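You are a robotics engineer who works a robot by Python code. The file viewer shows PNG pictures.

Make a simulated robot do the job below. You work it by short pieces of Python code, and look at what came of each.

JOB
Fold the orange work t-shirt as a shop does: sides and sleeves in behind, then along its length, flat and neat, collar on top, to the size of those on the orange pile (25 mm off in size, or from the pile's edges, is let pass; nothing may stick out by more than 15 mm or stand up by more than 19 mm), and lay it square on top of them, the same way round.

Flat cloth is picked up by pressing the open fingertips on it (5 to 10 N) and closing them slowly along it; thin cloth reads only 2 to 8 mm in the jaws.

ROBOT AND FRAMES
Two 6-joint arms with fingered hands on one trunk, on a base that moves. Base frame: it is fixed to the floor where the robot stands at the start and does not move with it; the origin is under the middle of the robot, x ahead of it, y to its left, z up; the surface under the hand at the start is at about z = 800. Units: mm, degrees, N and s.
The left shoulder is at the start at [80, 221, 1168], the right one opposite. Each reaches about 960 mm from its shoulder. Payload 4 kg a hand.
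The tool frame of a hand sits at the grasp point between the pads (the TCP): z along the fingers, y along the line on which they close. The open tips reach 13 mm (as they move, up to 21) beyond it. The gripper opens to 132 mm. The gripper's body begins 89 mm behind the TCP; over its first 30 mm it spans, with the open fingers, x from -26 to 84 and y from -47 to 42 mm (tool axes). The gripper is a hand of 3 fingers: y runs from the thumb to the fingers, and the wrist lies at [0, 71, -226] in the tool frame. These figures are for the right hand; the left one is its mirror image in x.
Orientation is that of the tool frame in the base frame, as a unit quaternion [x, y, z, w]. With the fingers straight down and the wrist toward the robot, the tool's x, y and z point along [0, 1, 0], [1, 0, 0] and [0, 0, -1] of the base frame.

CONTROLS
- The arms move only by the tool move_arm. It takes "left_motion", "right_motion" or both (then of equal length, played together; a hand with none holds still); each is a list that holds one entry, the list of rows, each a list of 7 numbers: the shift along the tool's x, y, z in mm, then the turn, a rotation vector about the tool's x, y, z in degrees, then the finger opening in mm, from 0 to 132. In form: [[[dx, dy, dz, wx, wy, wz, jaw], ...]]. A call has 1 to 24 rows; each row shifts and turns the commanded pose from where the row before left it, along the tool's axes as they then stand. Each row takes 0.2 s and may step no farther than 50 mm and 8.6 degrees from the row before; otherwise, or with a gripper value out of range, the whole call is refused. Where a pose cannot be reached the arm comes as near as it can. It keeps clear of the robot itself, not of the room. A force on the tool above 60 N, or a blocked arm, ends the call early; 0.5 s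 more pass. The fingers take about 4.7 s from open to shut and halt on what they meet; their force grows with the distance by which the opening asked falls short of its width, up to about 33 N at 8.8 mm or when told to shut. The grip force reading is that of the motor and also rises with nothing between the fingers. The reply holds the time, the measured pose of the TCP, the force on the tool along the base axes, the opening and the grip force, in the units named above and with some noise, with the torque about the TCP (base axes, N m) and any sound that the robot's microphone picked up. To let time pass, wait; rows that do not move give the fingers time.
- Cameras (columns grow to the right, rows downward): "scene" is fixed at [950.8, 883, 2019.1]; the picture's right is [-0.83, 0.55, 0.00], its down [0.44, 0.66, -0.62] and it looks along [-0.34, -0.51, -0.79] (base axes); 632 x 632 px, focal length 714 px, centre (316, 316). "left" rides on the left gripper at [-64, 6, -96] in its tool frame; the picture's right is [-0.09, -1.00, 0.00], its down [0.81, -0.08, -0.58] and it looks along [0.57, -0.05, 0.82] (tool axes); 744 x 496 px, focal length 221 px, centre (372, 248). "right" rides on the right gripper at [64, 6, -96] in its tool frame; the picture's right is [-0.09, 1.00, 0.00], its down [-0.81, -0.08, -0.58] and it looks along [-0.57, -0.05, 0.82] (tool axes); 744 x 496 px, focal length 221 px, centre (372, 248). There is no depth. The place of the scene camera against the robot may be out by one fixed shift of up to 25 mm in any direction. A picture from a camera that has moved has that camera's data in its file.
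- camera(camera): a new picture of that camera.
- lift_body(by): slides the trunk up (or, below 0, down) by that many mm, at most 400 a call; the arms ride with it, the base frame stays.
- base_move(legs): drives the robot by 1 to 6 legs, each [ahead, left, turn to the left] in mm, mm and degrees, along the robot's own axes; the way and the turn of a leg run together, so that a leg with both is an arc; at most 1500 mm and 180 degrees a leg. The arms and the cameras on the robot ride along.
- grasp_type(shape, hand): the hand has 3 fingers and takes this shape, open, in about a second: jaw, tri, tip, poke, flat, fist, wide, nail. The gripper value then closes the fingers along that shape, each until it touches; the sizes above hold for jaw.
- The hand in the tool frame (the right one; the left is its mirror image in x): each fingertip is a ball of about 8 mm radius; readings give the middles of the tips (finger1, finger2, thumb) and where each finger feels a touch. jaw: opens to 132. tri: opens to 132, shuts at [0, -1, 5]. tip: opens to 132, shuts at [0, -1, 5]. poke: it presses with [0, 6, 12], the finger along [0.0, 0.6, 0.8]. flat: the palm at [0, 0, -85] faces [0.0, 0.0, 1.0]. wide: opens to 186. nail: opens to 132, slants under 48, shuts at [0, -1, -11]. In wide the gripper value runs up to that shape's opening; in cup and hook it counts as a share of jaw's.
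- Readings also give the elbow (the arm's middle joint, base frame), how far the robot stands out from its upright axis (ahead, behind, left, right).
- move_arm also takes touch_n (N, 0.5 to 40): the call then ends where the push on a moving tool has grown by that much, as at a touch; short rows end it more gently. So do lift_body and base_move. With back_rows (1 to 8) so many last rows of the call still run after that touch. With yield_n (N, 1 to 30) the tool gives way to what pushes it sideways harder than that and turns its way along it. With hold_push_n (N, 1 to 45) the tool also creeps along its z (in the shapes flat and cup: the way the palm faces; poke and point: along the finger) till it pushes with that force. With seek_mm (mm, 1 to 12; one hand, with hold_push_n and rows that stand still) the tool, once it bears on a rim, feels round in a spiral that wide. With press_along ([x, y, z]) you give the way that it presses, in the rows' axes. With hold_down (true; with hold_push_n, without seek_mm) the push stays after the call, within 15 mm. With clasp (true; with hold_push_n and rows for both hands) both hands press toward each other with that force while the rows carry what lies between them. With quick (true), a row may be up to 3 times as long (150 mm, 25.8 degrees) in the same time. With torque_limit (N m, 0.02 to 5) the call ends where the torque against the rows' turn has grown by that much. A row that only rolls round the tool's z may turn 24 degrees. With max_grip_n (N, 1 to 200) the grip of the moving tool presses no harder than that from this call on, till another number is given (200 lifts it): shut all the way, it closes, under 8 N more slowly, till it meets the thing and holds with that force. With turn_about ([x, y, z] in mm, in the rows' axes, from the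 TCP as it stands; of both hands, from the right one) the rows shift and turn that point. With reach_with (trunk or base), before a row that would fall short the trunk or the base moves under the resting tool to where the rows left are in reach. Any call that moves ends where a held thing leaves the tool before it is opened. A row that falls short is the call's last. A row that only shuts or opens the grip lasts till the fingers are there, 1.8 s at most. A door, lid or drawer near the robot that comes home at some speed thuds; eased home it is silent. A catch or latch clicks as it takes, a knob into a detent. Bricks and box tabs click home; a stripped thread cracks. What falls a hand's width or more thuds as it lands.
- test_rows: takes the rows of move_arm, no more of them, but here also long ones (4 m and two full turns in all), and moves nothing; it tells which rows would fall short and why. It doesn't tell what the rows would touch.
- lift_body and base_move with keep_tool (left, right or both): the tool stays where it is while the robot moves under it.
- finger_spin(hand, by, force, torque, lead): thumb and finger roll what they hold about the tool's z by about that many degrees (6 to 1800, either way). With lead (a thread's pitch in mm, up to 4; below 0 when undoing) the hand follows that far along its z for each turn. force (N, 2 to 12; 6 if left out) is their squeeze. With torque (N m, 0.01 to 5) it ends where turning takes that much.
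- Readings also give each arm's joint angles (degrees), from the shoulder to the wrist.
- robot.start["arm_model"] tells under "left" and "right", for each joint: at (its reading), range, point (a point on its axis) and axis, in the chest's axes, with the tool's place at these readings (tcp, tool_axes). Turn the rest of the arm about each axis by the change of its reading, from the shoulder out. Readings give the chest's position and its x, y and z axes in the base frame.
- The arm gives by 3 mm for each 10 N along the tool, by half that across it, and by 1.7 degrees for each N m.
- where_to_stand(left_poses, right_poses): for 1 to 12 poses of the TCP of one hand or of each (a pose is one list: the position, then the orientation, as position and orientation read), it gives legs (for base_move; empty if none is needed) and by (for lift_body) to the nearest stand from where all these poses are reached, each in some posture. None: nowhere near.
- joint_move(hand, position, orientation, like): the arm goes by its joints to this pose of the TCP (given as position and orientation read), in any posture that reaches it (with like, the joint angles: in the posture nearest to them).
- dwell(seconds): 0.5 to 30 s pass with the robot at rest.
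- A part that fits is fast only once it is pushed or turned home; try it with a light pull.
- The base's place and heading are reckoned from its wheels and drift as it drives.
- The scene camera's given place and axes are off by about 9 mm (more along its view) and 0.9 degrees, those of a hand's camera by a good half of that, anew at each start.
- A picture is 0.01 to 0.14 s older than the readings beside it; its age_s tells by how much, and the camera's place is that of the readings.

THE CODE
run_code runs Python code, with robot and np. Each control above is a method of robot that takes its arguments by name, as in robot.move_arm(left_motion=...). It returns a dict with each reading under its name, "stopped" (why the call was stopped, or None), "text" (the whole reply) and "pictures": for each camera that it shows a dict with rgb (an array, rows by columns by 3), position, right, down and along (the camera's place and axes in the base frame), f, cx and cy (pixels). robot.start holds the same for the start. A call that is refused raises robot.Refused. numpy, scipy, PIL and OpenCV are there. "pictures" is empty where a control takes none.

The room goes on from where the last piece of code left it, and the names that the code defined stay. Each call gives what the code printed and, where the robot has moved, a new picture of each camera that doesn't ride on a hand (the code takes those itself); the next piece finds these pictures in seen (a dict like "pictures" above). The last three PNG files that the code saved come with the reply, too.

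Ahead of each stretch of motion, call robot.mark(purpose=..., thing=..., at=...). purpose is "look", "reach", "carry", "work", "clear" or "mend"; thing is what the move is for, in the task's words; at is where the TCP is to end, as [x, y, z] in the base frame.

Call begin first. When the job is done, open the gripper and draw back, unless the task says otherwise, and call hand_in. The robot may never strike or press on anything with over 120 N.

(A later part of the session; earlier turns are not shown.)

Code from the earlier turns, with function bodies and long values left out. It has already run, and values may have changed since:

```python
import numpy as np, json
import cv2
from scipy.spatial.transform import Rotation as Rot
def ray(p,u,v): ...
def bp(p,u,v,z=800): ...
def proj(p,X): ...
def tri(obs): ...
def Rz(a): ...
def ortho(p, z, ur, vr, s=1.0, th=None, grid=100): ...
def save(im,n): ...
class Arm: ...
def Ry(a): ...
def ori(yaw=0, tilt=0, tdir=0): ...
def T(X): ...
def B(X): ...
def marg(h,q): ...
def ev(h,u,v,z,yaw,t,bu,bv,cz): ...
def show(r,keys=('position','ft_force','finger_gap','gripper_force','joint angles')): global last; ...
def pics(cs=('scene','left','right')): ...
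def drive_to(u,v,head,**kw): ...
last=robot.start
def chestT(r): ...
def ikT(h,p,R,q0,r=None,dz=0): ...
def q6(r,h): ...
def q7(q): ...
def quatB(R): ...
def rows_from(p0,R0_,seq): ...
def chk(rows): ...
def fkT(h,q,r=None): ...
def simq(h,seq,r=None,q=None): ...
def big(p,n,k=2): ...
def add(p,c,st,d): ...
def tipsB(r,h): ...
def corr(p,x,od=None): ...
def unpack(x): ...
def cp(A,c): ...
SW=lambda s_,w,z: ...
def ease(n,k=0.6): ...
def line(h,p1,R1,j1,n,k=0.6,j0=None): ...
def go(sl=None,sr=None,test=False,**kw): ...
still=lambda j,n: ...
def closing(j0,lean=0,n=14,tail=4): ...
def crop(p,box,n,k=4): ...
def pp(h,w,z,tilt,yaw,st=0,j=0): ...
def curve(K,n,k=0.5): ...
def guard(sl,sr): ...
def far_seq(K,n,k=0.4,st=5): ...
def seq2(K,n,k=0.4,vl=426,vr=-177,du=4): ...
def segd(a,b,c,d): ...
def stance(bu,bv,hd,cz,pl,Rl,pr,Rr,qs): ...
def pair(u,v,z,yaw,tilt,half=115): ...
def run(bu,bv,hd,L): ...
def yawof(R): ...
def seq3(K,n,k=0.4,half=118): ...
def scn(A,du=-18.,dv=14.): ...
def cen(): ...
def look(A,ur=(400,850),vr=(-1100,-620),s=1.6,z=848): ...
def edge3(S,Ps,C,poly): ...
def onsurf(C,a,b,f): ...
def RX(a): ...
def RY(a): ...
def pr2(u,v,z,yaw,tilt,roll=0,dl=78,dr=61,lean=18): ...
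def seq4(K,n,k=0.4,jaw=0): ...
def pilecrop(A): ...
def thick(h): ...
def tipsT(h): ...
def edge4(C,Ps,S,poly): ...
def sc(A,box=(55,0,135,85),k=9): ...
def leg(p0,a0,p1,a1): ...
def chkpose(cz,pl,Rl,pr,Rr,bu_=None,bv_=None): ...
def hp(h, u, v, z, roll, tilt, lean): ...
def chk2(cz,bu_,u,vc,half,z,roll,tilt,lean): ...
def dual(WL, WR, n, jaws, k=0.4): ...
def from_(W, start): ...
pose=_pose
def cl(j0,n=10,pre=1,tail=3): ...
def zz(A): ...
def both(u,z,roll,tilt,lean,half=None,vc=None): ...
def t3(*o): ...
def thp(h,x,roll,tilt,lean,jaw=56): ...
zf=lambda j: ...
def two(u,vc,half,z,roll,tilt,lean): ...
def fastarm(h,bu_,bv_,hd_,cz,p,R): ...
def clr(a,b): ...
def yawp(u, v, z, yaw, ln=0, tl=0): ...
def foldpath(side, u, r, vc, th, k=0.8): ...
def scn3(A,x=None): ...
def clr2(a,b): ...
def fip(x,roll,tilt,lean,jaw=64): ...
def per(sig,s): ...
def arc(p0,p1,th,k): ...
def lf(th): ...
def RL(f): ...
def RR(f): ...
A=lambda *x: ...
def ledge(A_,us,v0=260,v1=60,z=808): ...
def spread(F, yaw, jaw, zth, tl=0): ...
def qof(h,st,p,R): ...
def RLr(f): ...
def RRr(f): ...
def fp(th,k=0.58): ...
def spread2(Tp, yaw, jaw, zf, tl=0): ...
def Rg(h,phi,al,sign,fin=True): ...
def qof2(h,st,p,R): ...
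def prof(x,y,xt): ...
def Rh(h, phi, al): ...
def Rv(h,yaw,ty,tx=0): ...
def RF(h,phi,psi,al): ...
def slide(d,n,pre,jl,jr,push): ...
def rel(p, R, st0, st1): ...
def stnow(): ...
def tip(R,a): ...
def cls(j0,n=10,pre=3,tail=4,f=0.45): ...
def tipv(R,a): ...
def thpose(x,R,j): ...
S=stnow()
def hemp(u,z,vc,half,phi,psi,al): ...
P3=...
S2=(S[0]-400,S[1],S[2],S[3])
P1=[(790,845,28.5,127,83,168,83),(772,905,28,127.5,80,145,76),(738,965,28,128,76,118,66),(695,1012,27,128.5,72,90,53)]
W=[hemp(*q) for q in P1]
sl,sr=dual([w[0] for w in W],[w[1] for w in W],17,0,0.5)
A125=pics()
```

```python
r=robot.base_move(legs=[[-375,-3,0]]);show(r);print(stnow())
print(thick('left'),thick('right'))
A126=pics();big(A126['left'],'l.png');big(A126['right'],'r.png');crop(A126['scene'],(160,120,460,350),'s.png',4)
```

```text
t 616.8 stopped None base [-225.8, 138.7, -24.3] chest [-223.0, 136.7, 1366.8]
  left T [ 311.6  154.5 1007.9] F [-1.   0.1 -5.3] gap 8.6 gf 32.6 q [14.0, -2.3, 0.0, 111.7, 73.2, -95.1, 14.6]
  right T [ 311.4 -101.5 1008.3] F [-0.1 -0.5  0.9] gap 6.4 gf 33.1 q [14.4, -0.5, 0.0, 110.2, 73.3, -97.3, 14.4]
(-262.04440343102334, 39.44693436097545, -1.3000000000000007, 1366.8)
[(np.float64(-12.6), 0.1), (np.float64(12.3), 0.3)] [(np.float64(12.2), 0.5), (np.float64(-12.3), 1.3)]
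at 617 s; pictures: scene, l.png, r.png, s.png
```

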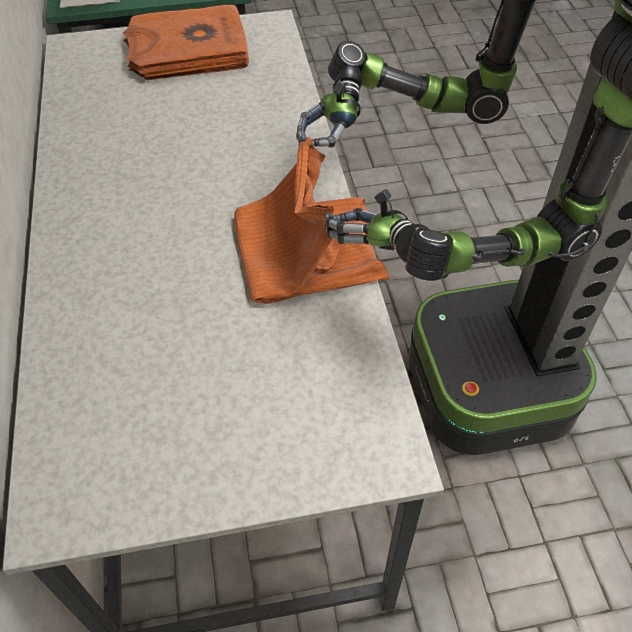

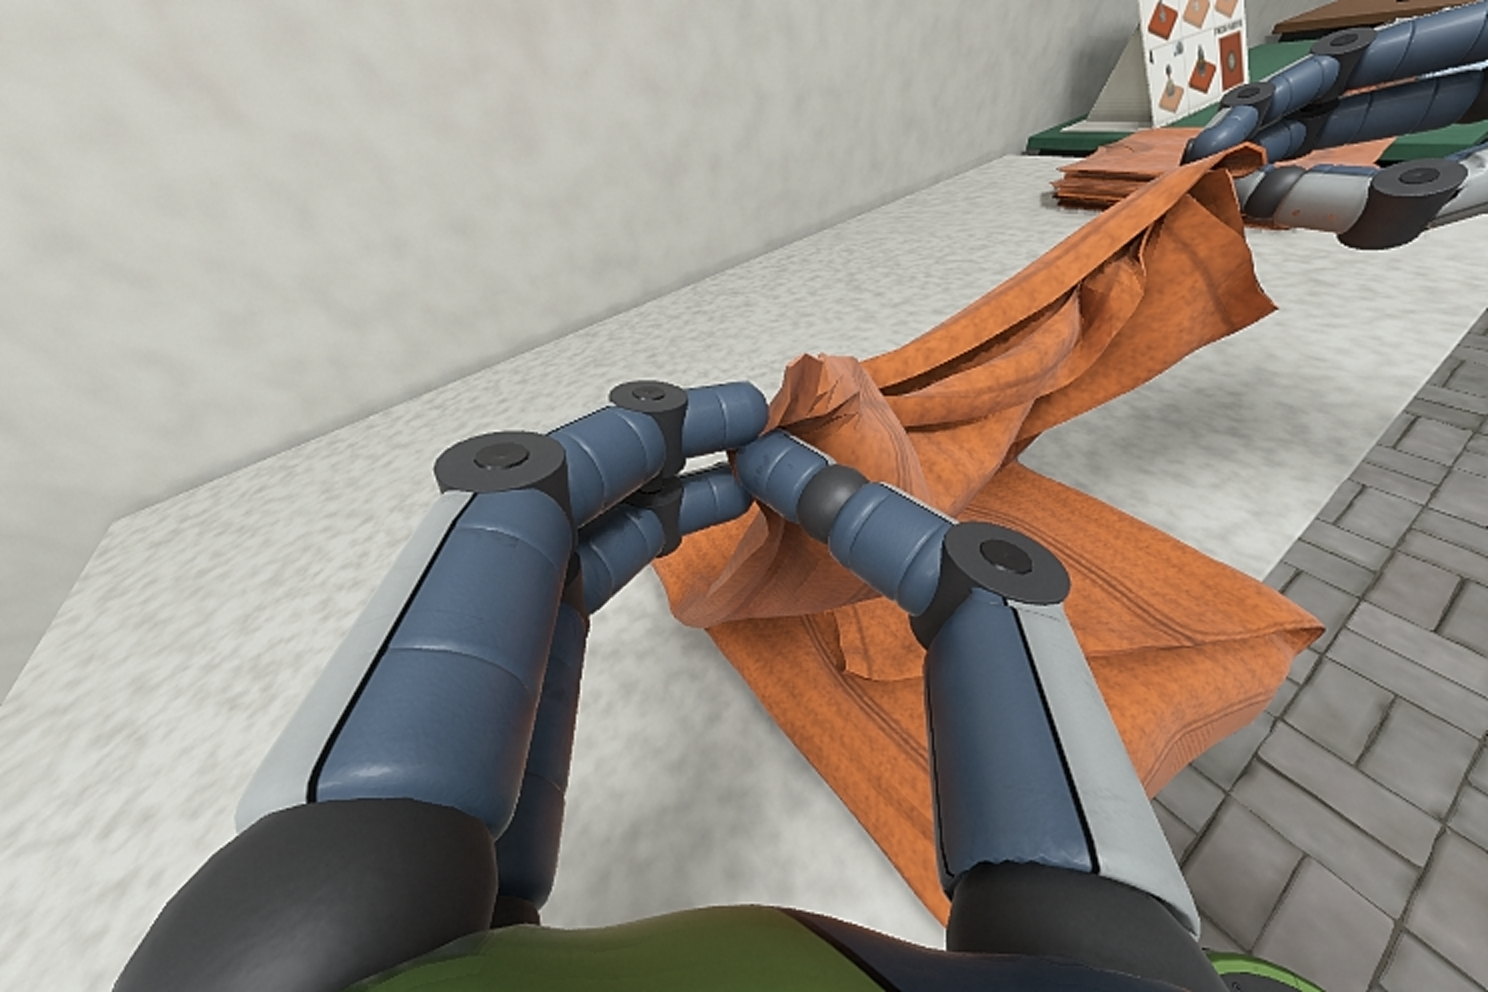

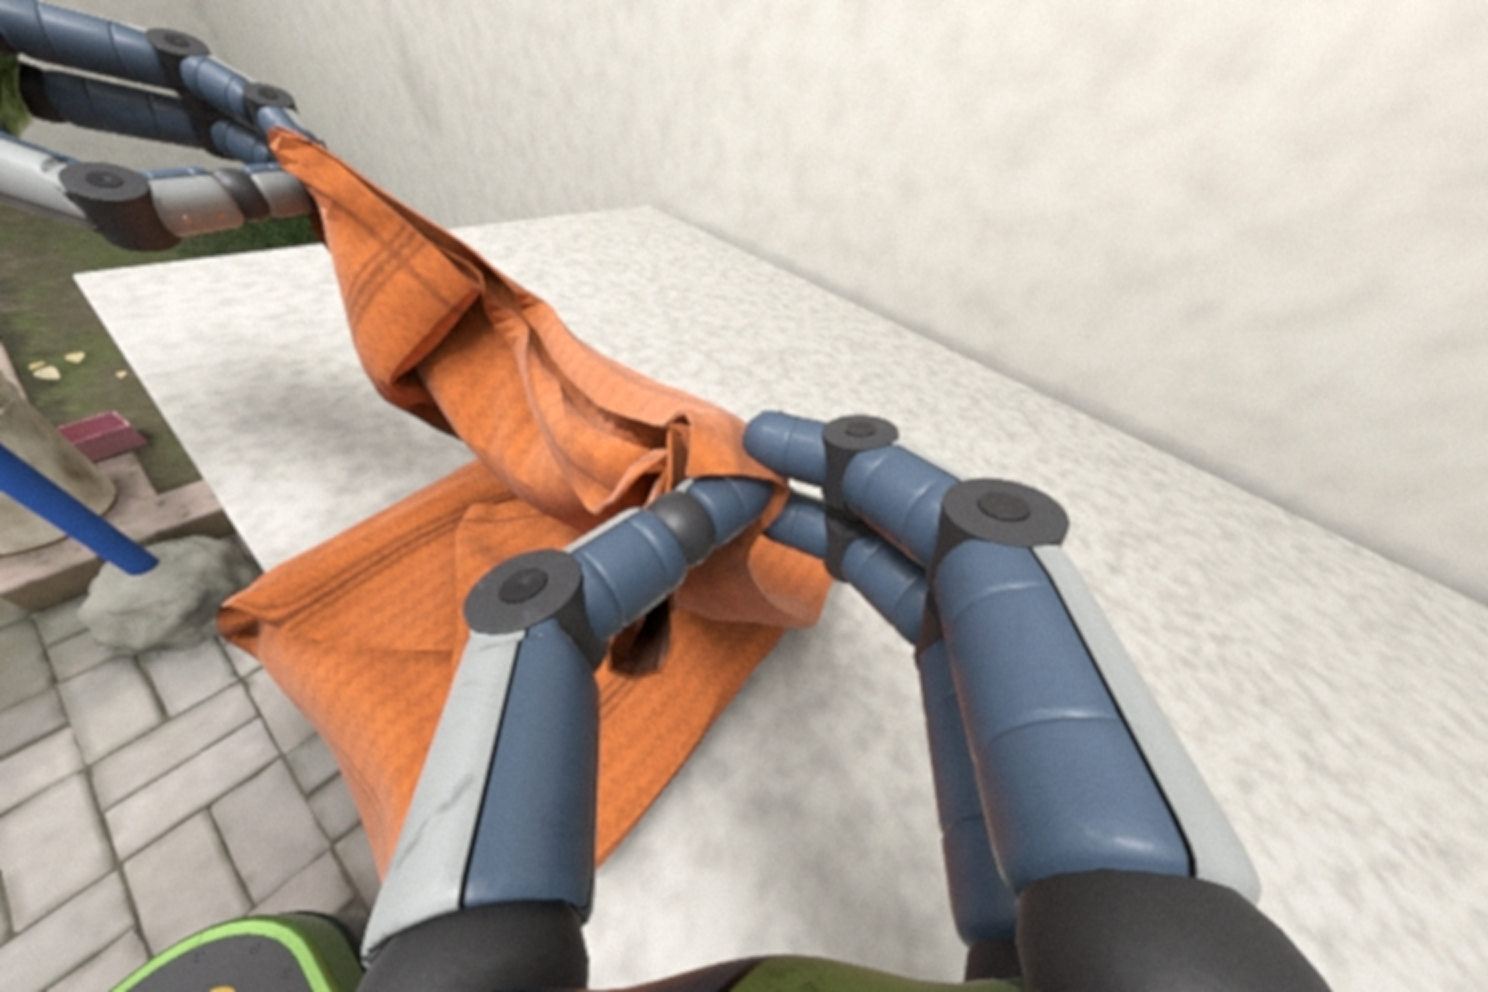

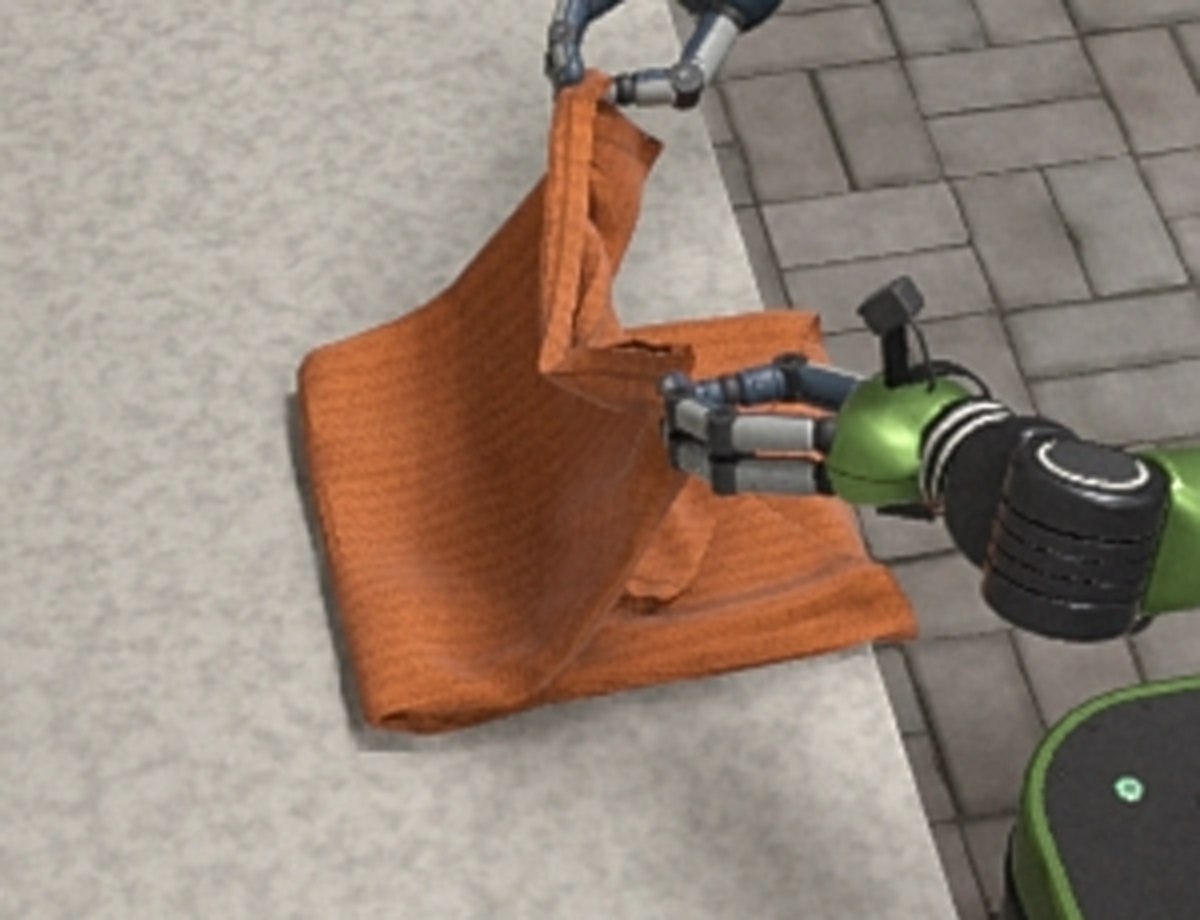

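```python
CL,CR,CS=cp(A126,'left'),cp(A126,'right'),scn3(A126)
print('right flap corner',t3((CL,1277/2,310/2),(CS,160+662/4,120+145/4)),t3((CL,1277/2,310/2),(CR,640/2,672/2)))
print('right shoulder corner',t3((CL,1325/2,630/2),(CS,160+819/4,120+313/4)))
print('left shoulder corner',t3((CR,219/2,607/2),(CS,160+914/4,120+615/4)))
print('left flap corner',t3((CR,484/2,280/2),(CS,160+590/4,120+345/4)))
save(ortho(CS,812,(100,620),(-260,260),2,grid=20),'o.png')
for h in('left','right'): print(h,[proj(CS,B(t)[None])[0].round(1) for t in tipsT(h)])
im=cv2.resize(A126['scene']['rgb'][120:270,280:400],None,fx=8,fy=8,interpolation=cv2.INTER_CUBIC)
for h in('left','right'):
    for t in tipsT(h):
        q=proj(CS,B(t)[None])[0];cv2.circle(im,(int((q[0]-280)*8),int((q[1]-120)*8)),4,(255,255,0),-1)
save(im,'s.png')
```

```text
right flap corner (array([ 262.5, -106.9,  957.7]), [array([-0.8,  0.2]), array([ 0.2, -0.2])]) (array([ 266.2, -101.1,  961.6]), [array([-5.6, -2.5]), array([-6.2,  6.9])])
right shoulder corner (array([ 116.4, -265.9,  654.1]), [array([ 1.3, -0.1]), array([-0.2,  0.4])])
left shoulder corner (array([176.1, 148.9, 811.1]), [array([-4.8,  1.6]), array([-1.6,  0.4])])
left flap corner (array([342.5,  78.7, 988.4]), [array([-0.9,  0.2]), array([-0.3, -0.1])])
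left [array([326.9, 217.6]), array([328. , 228.8]), array([330.3, 221. ])]
right [array([302.1, 139.2]), array([301.7, 145.2]), array([306.6, 144.2])]
at 617 s; pictures: o.png, s.png
```

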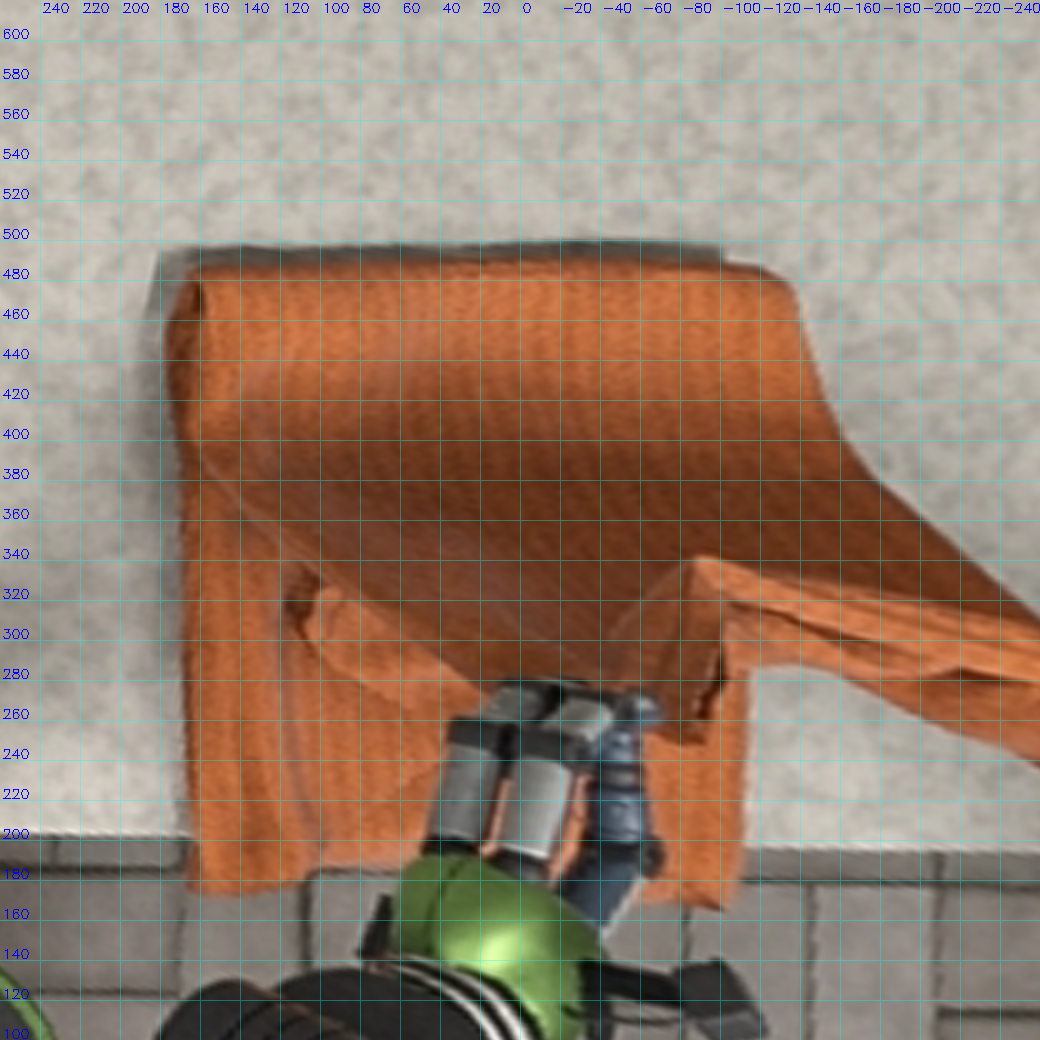

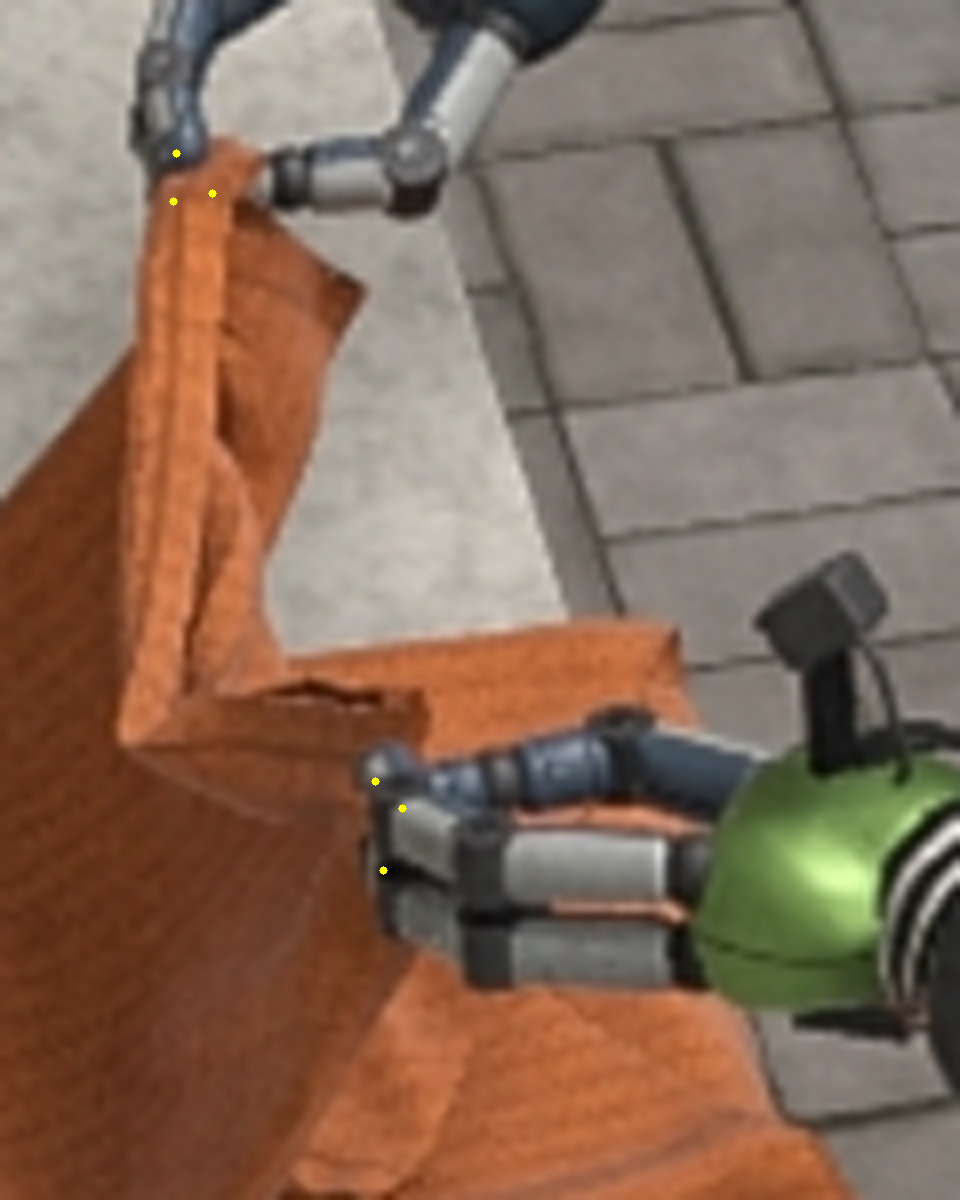

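```python
S=stnow()
def hp2(u,z,vl,vr,phi,psi,al): return (A(u-1,vl,z),RF('left',phi,psi,al)),(A(u+1,vr,z),RF('right',phi,psi,al))
P3=[(292,972,153,-92,72,66,39),(268,932,151,-83,71,44,22),(250,902,150,-80,70,30,8)]
W=[hp2(*q) for q in P3];print([(qof('left',S,*a)[0],qof('right',S,*b)[0]) for a,b in W])
sl,sr=dual([w[0] for w in W],[w[1] for w in W],13,0,0.5)
if guard(sl,sr): go(sl,sr)
print(thick('left'),thick('right'))
A127=pics();big(A127['left'],'l.png');big(A127['right'],'r.png');crop(A127['scene'],(200,140,440,330),'s.png',5)
```

```text
[(14, 13), (9, 9), (9, 9)]
t 620.2 stopped None base [-225.7, 138.6, -24.3] chest [-223.5, 136.9, 1366.8]
  left T [248.1 149.7 902.6] F [-2.4  3.  -1.9] gap 8.6 gf 33.2 q [17.7, 1.2, 0.0, 92.5, 52.3, -106.1, -61.6]
  right T [250.2 -79.9 902. ] F [-1.4  0.   1.4] gap 6.2 gf 33.0 q [15.6, 3.0, 0.0, 90.3, 52.2, -106.0, -62.1]
[(np.float64(-12.6), -0.0), (np.float64(12.0), -0.1)] [(np.float64(12.0), -0.4), (np.float64(-12.3), 0.2)]
at 621 s; pictures: scene, l.png, r.png, s.png
```

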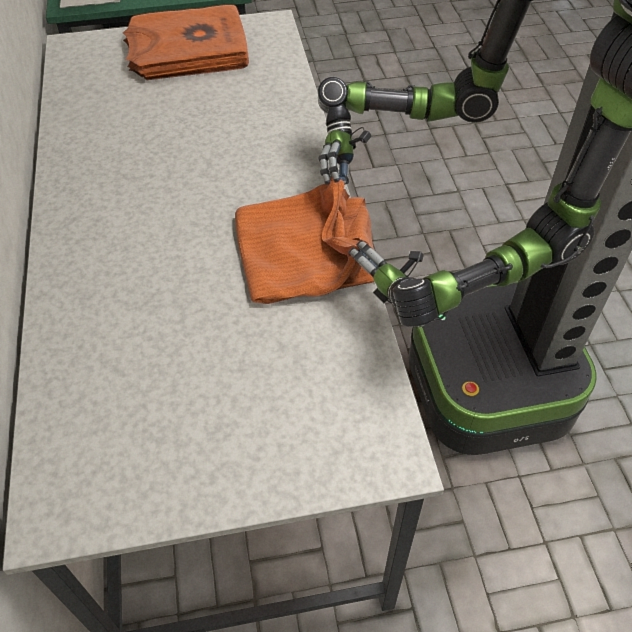

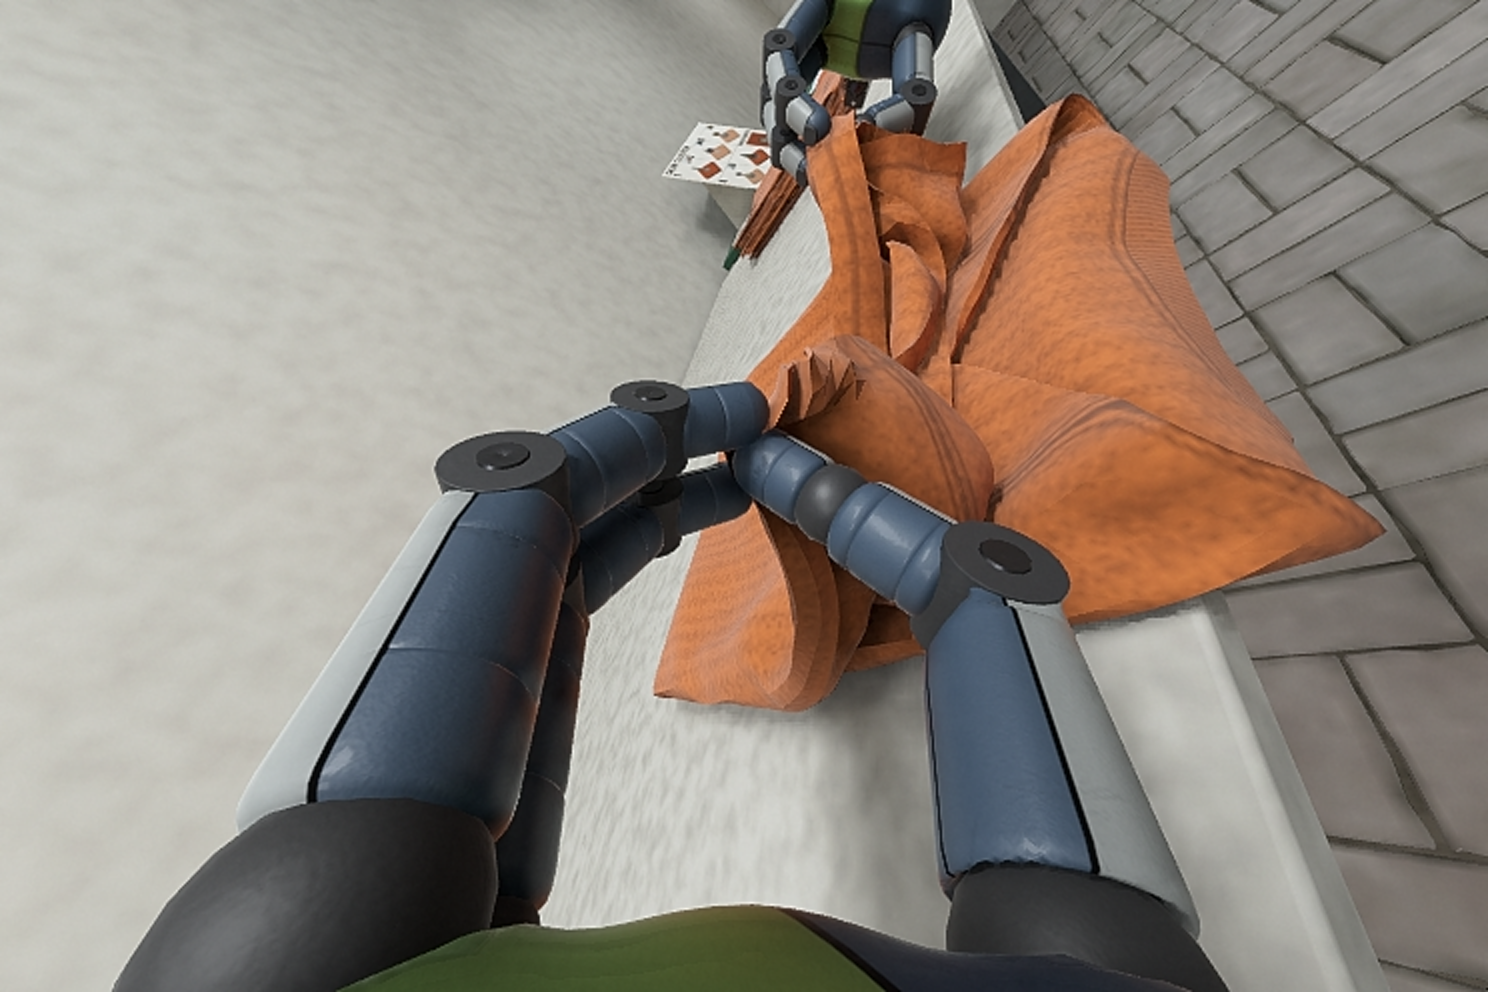

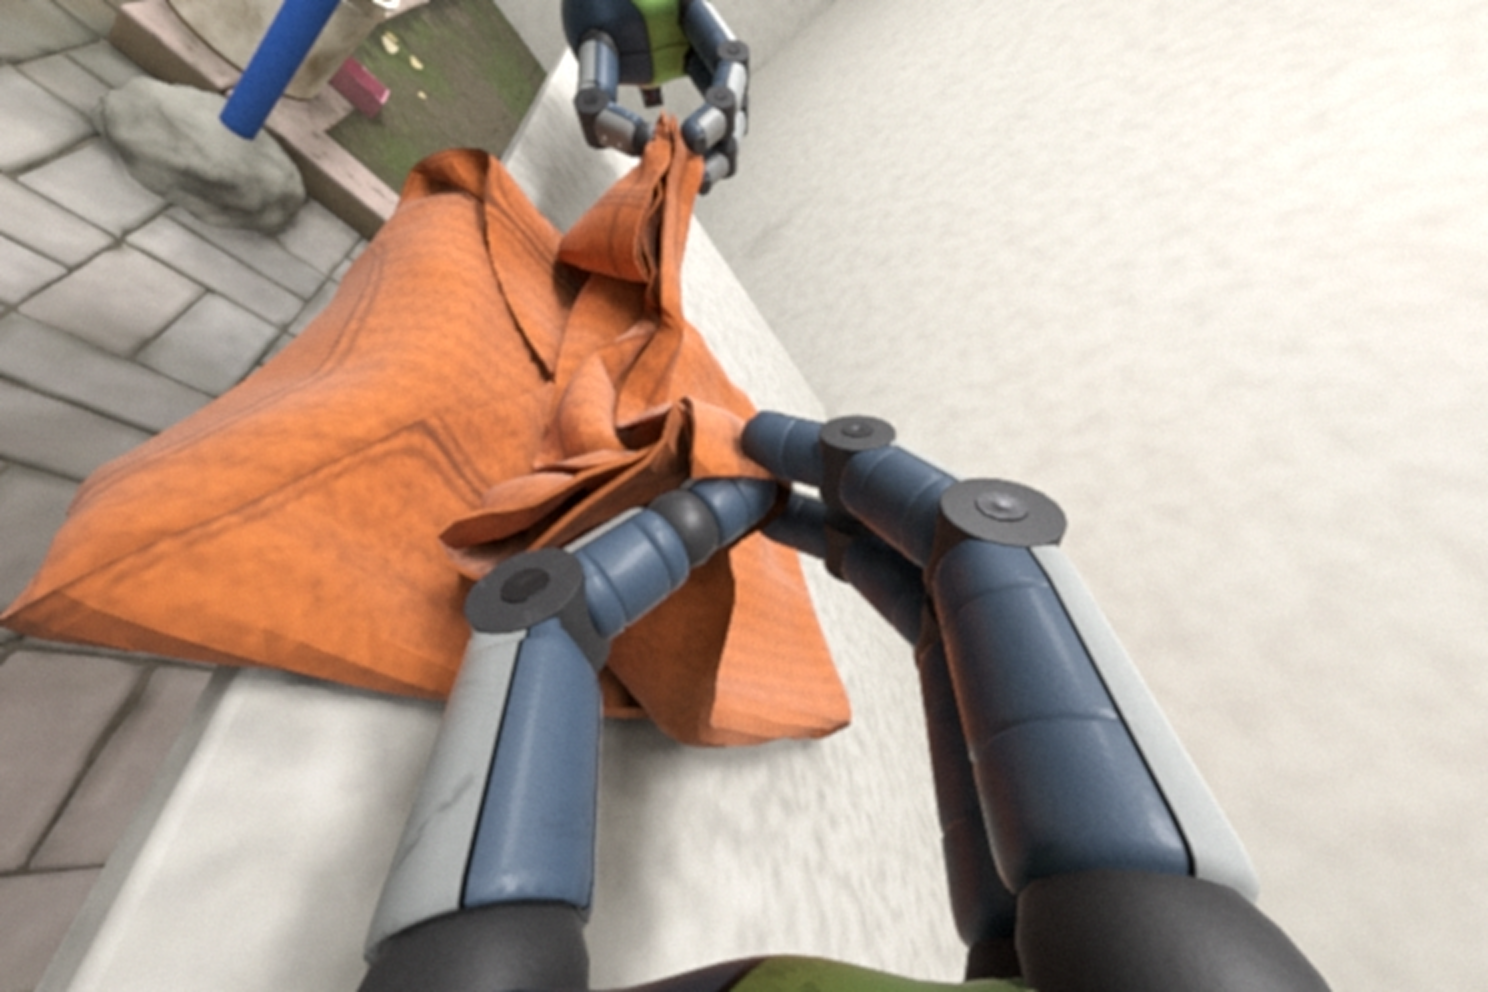

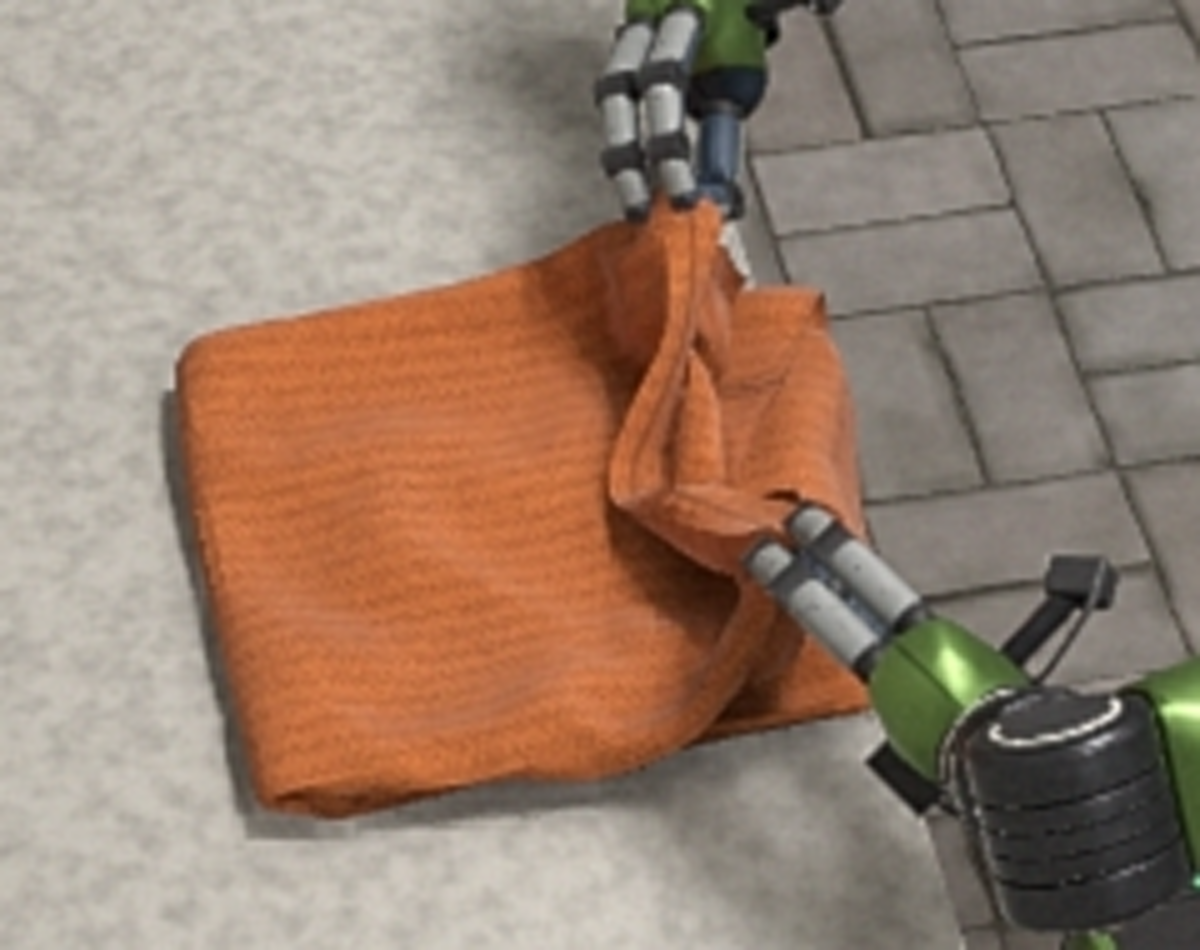

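```python
P3=[(238,886,154,-95,70,22,0),(222,868,158,-107,70,14,-8),(212,854,159,-110,70,8,-14)]
W=[hp2(*q) for q in P3];print([(qof('left',S,*a)[0],qof('right',S,*b)[0]) for a,b in W])
sl,sr=dual([w[0] for w in W],[w[1] for w in W],10,0,0.5)
if guard(sl,sr): go(sl,sr)
print(thick('left'),thick('right'))
A128=pics();big(A128['left'],'l.png');big(A128['right'],'r.png');crop(A128['scene'],(200,140,440,330),'s.png',5)
```

```text
[(11, 10), (13, 12), (17, 15)]
t 623.5 stopped None base [-225.7, 138.6, -24.3] chest [-223.8, 137.0, 1366.8]
  left T [212.5 159.2 853.9] F [-1.8  3.2 -0.2] gap 8.6 gf 32.7 q [16.2, -5.0, 0.0, 100.6, 34.2, -98.2, -78.5]
  right T [ 213.1 -110.9  854.1] F [-1.3  0.3  0.9] gap 6.2 gf 32.9 q [17.6, -2.5, 0.0, 98.0, 34.2, -100.0, -81.7]
[(np.float64(-12.3), -0.8), (np.float64(12.0), -0.1)] [(np.float64(12.0), -0.4), (np.float64(-12.3), 0.2)]
at 624 s; pictures: scene, l.png, r.png, s.png
```

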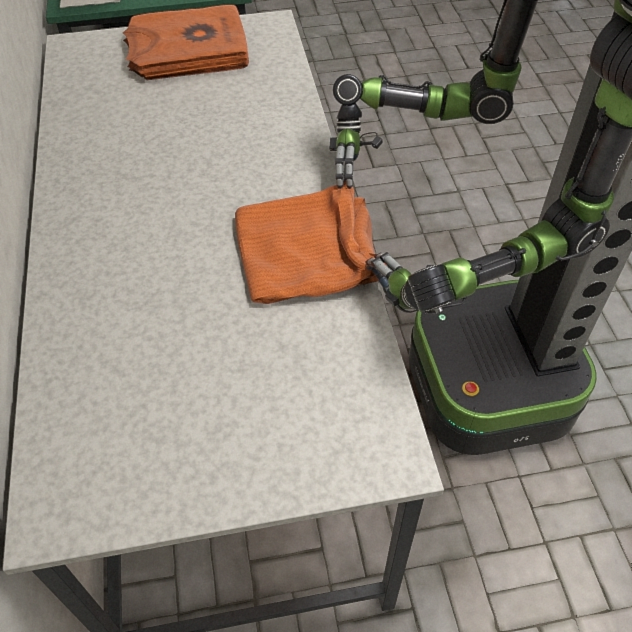

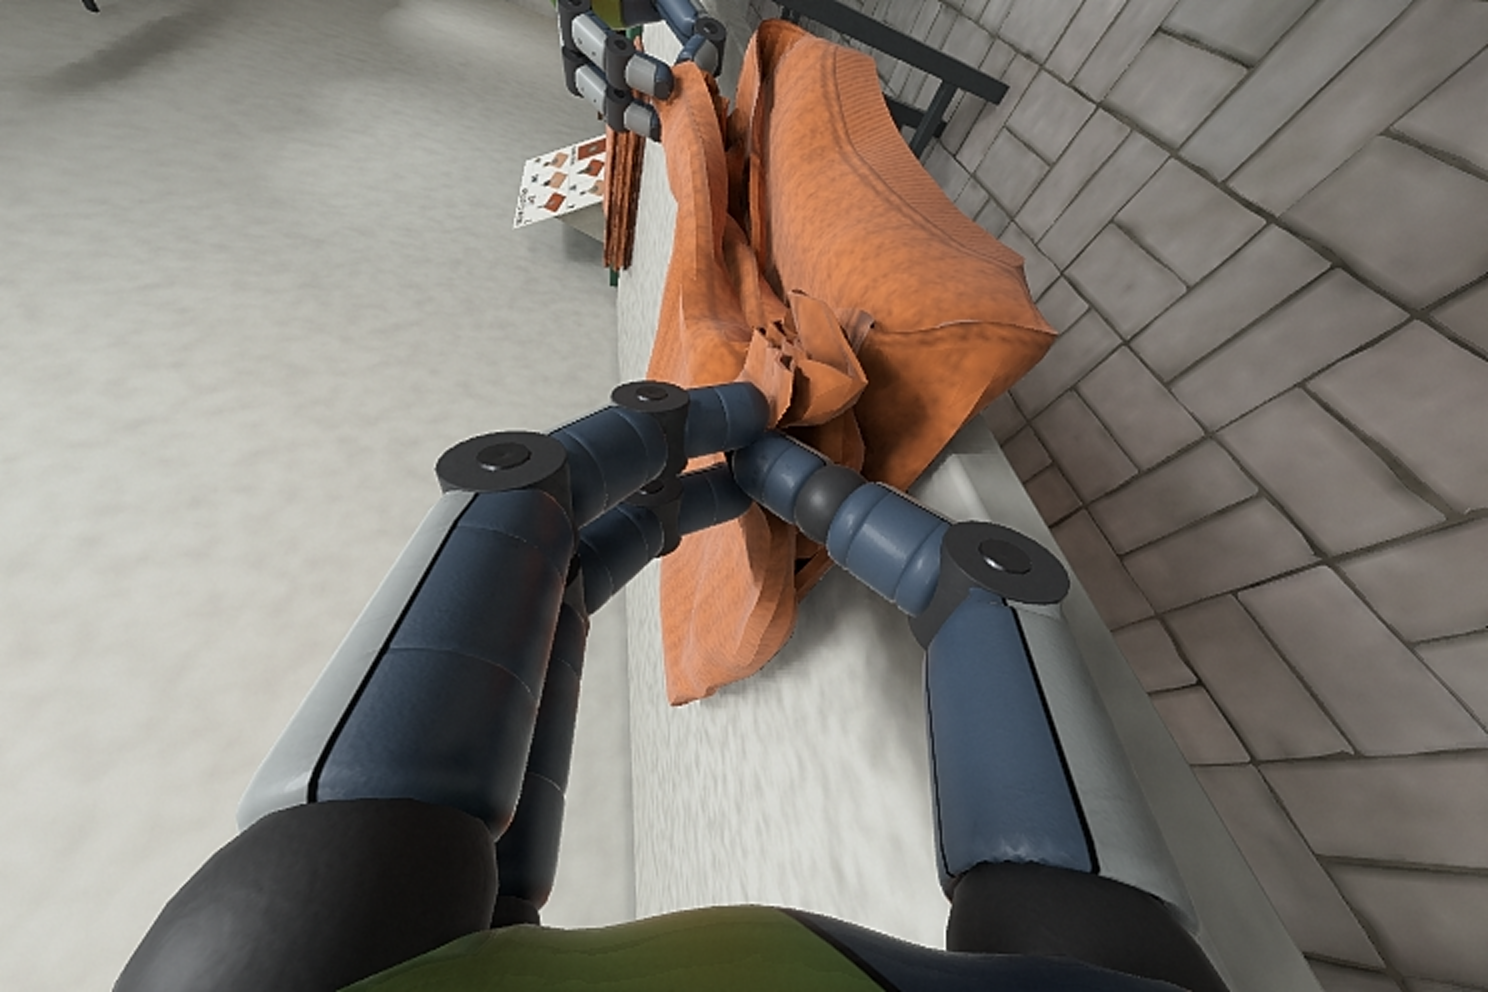

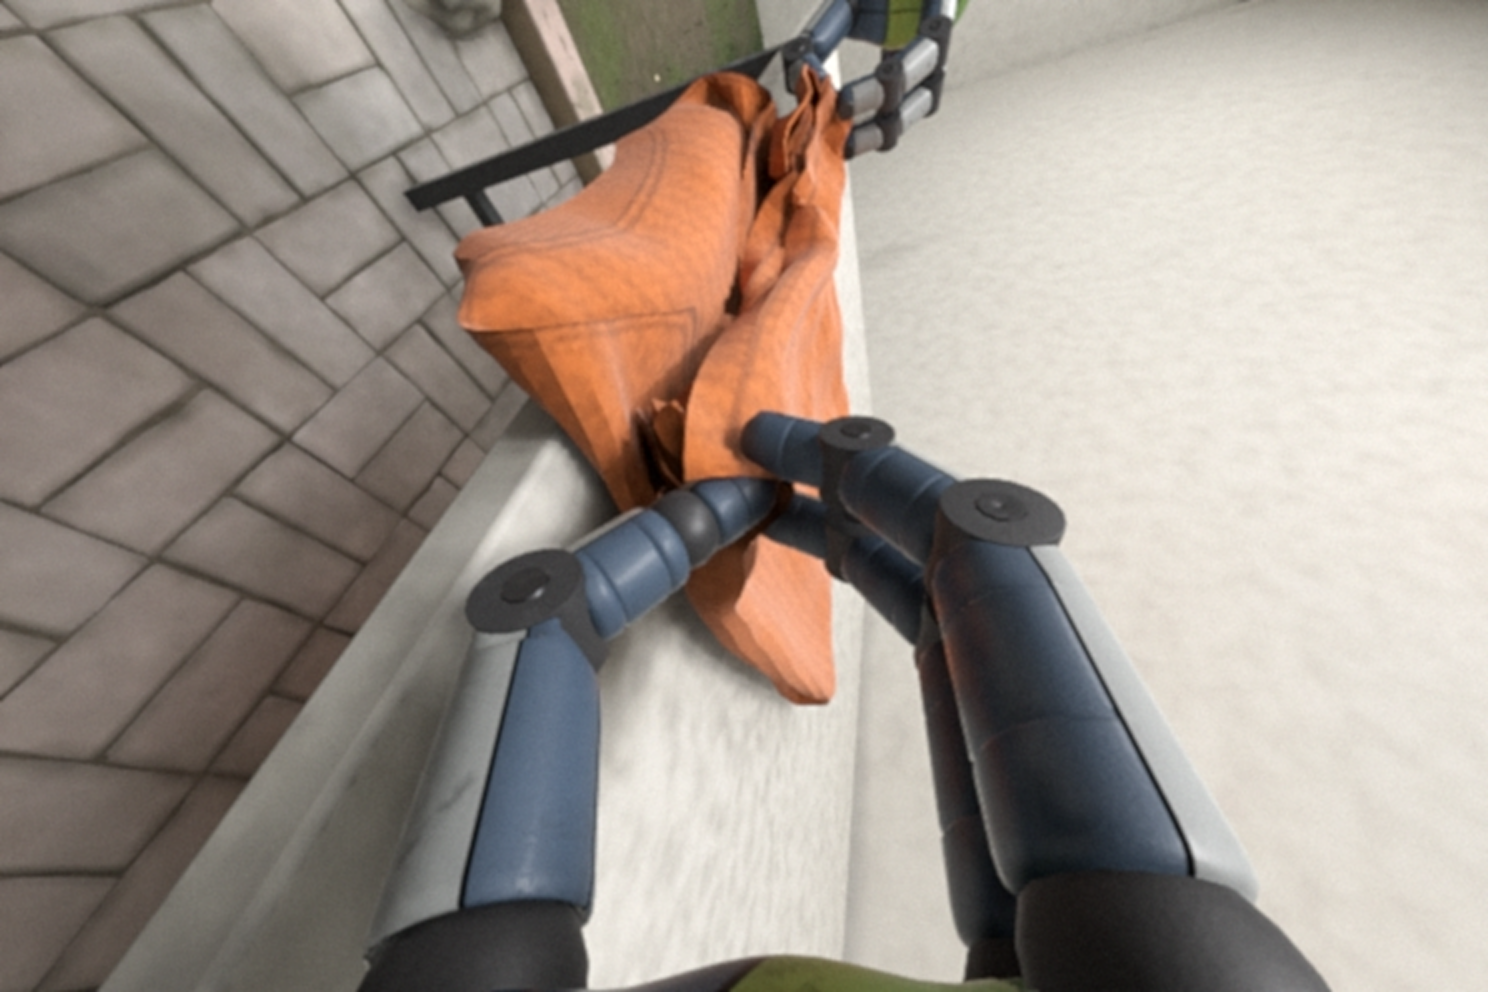

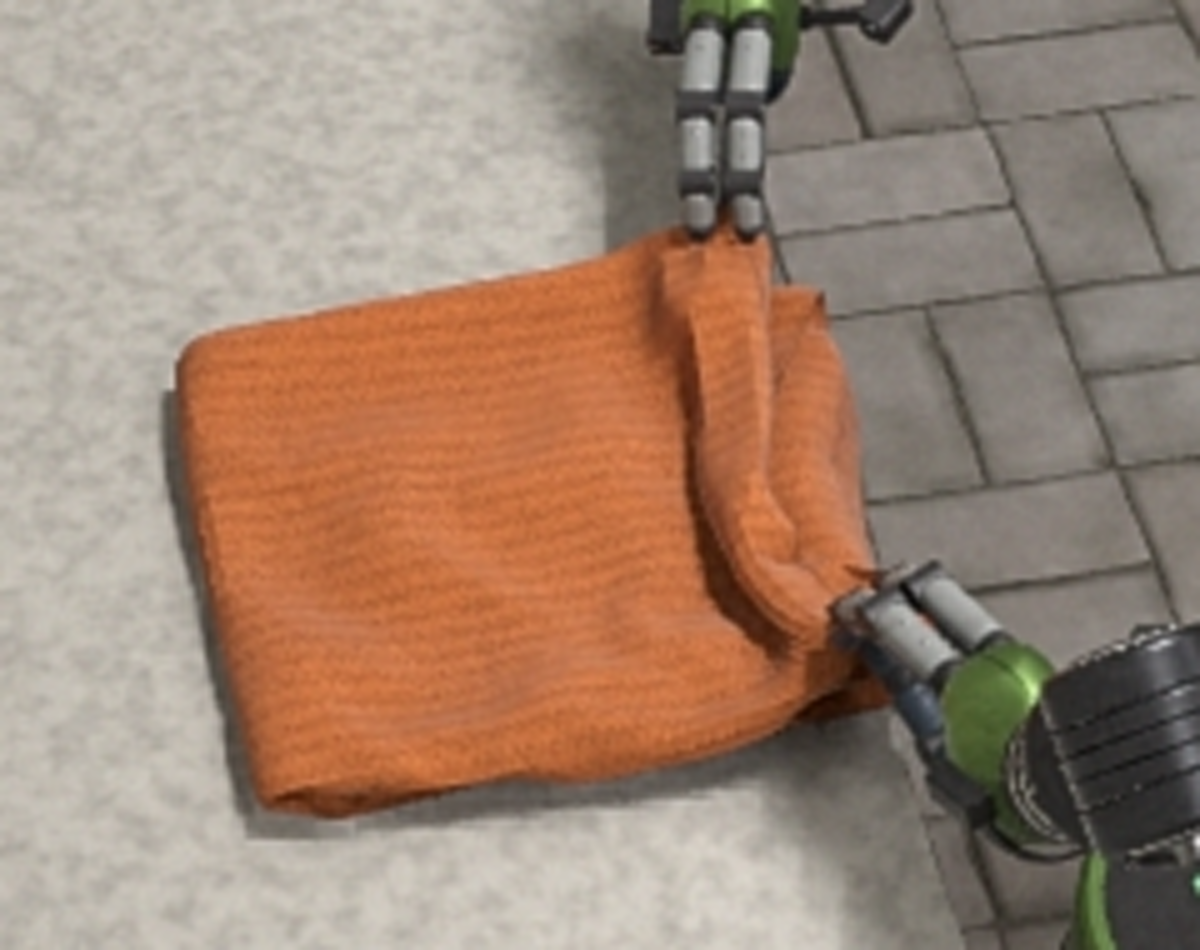

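```python
save(ortho(scn3(A128),818,(100,560),(-200,240),2.5,grid=20),'o.png')
crop(A128['left'],(300,0,540,370),'l.png',3.3);crop(A128['right'],(210,20,450,370),'r.png',3.3)
```

```text
at 624 s; pictures: o.png, l.png, r.png
```

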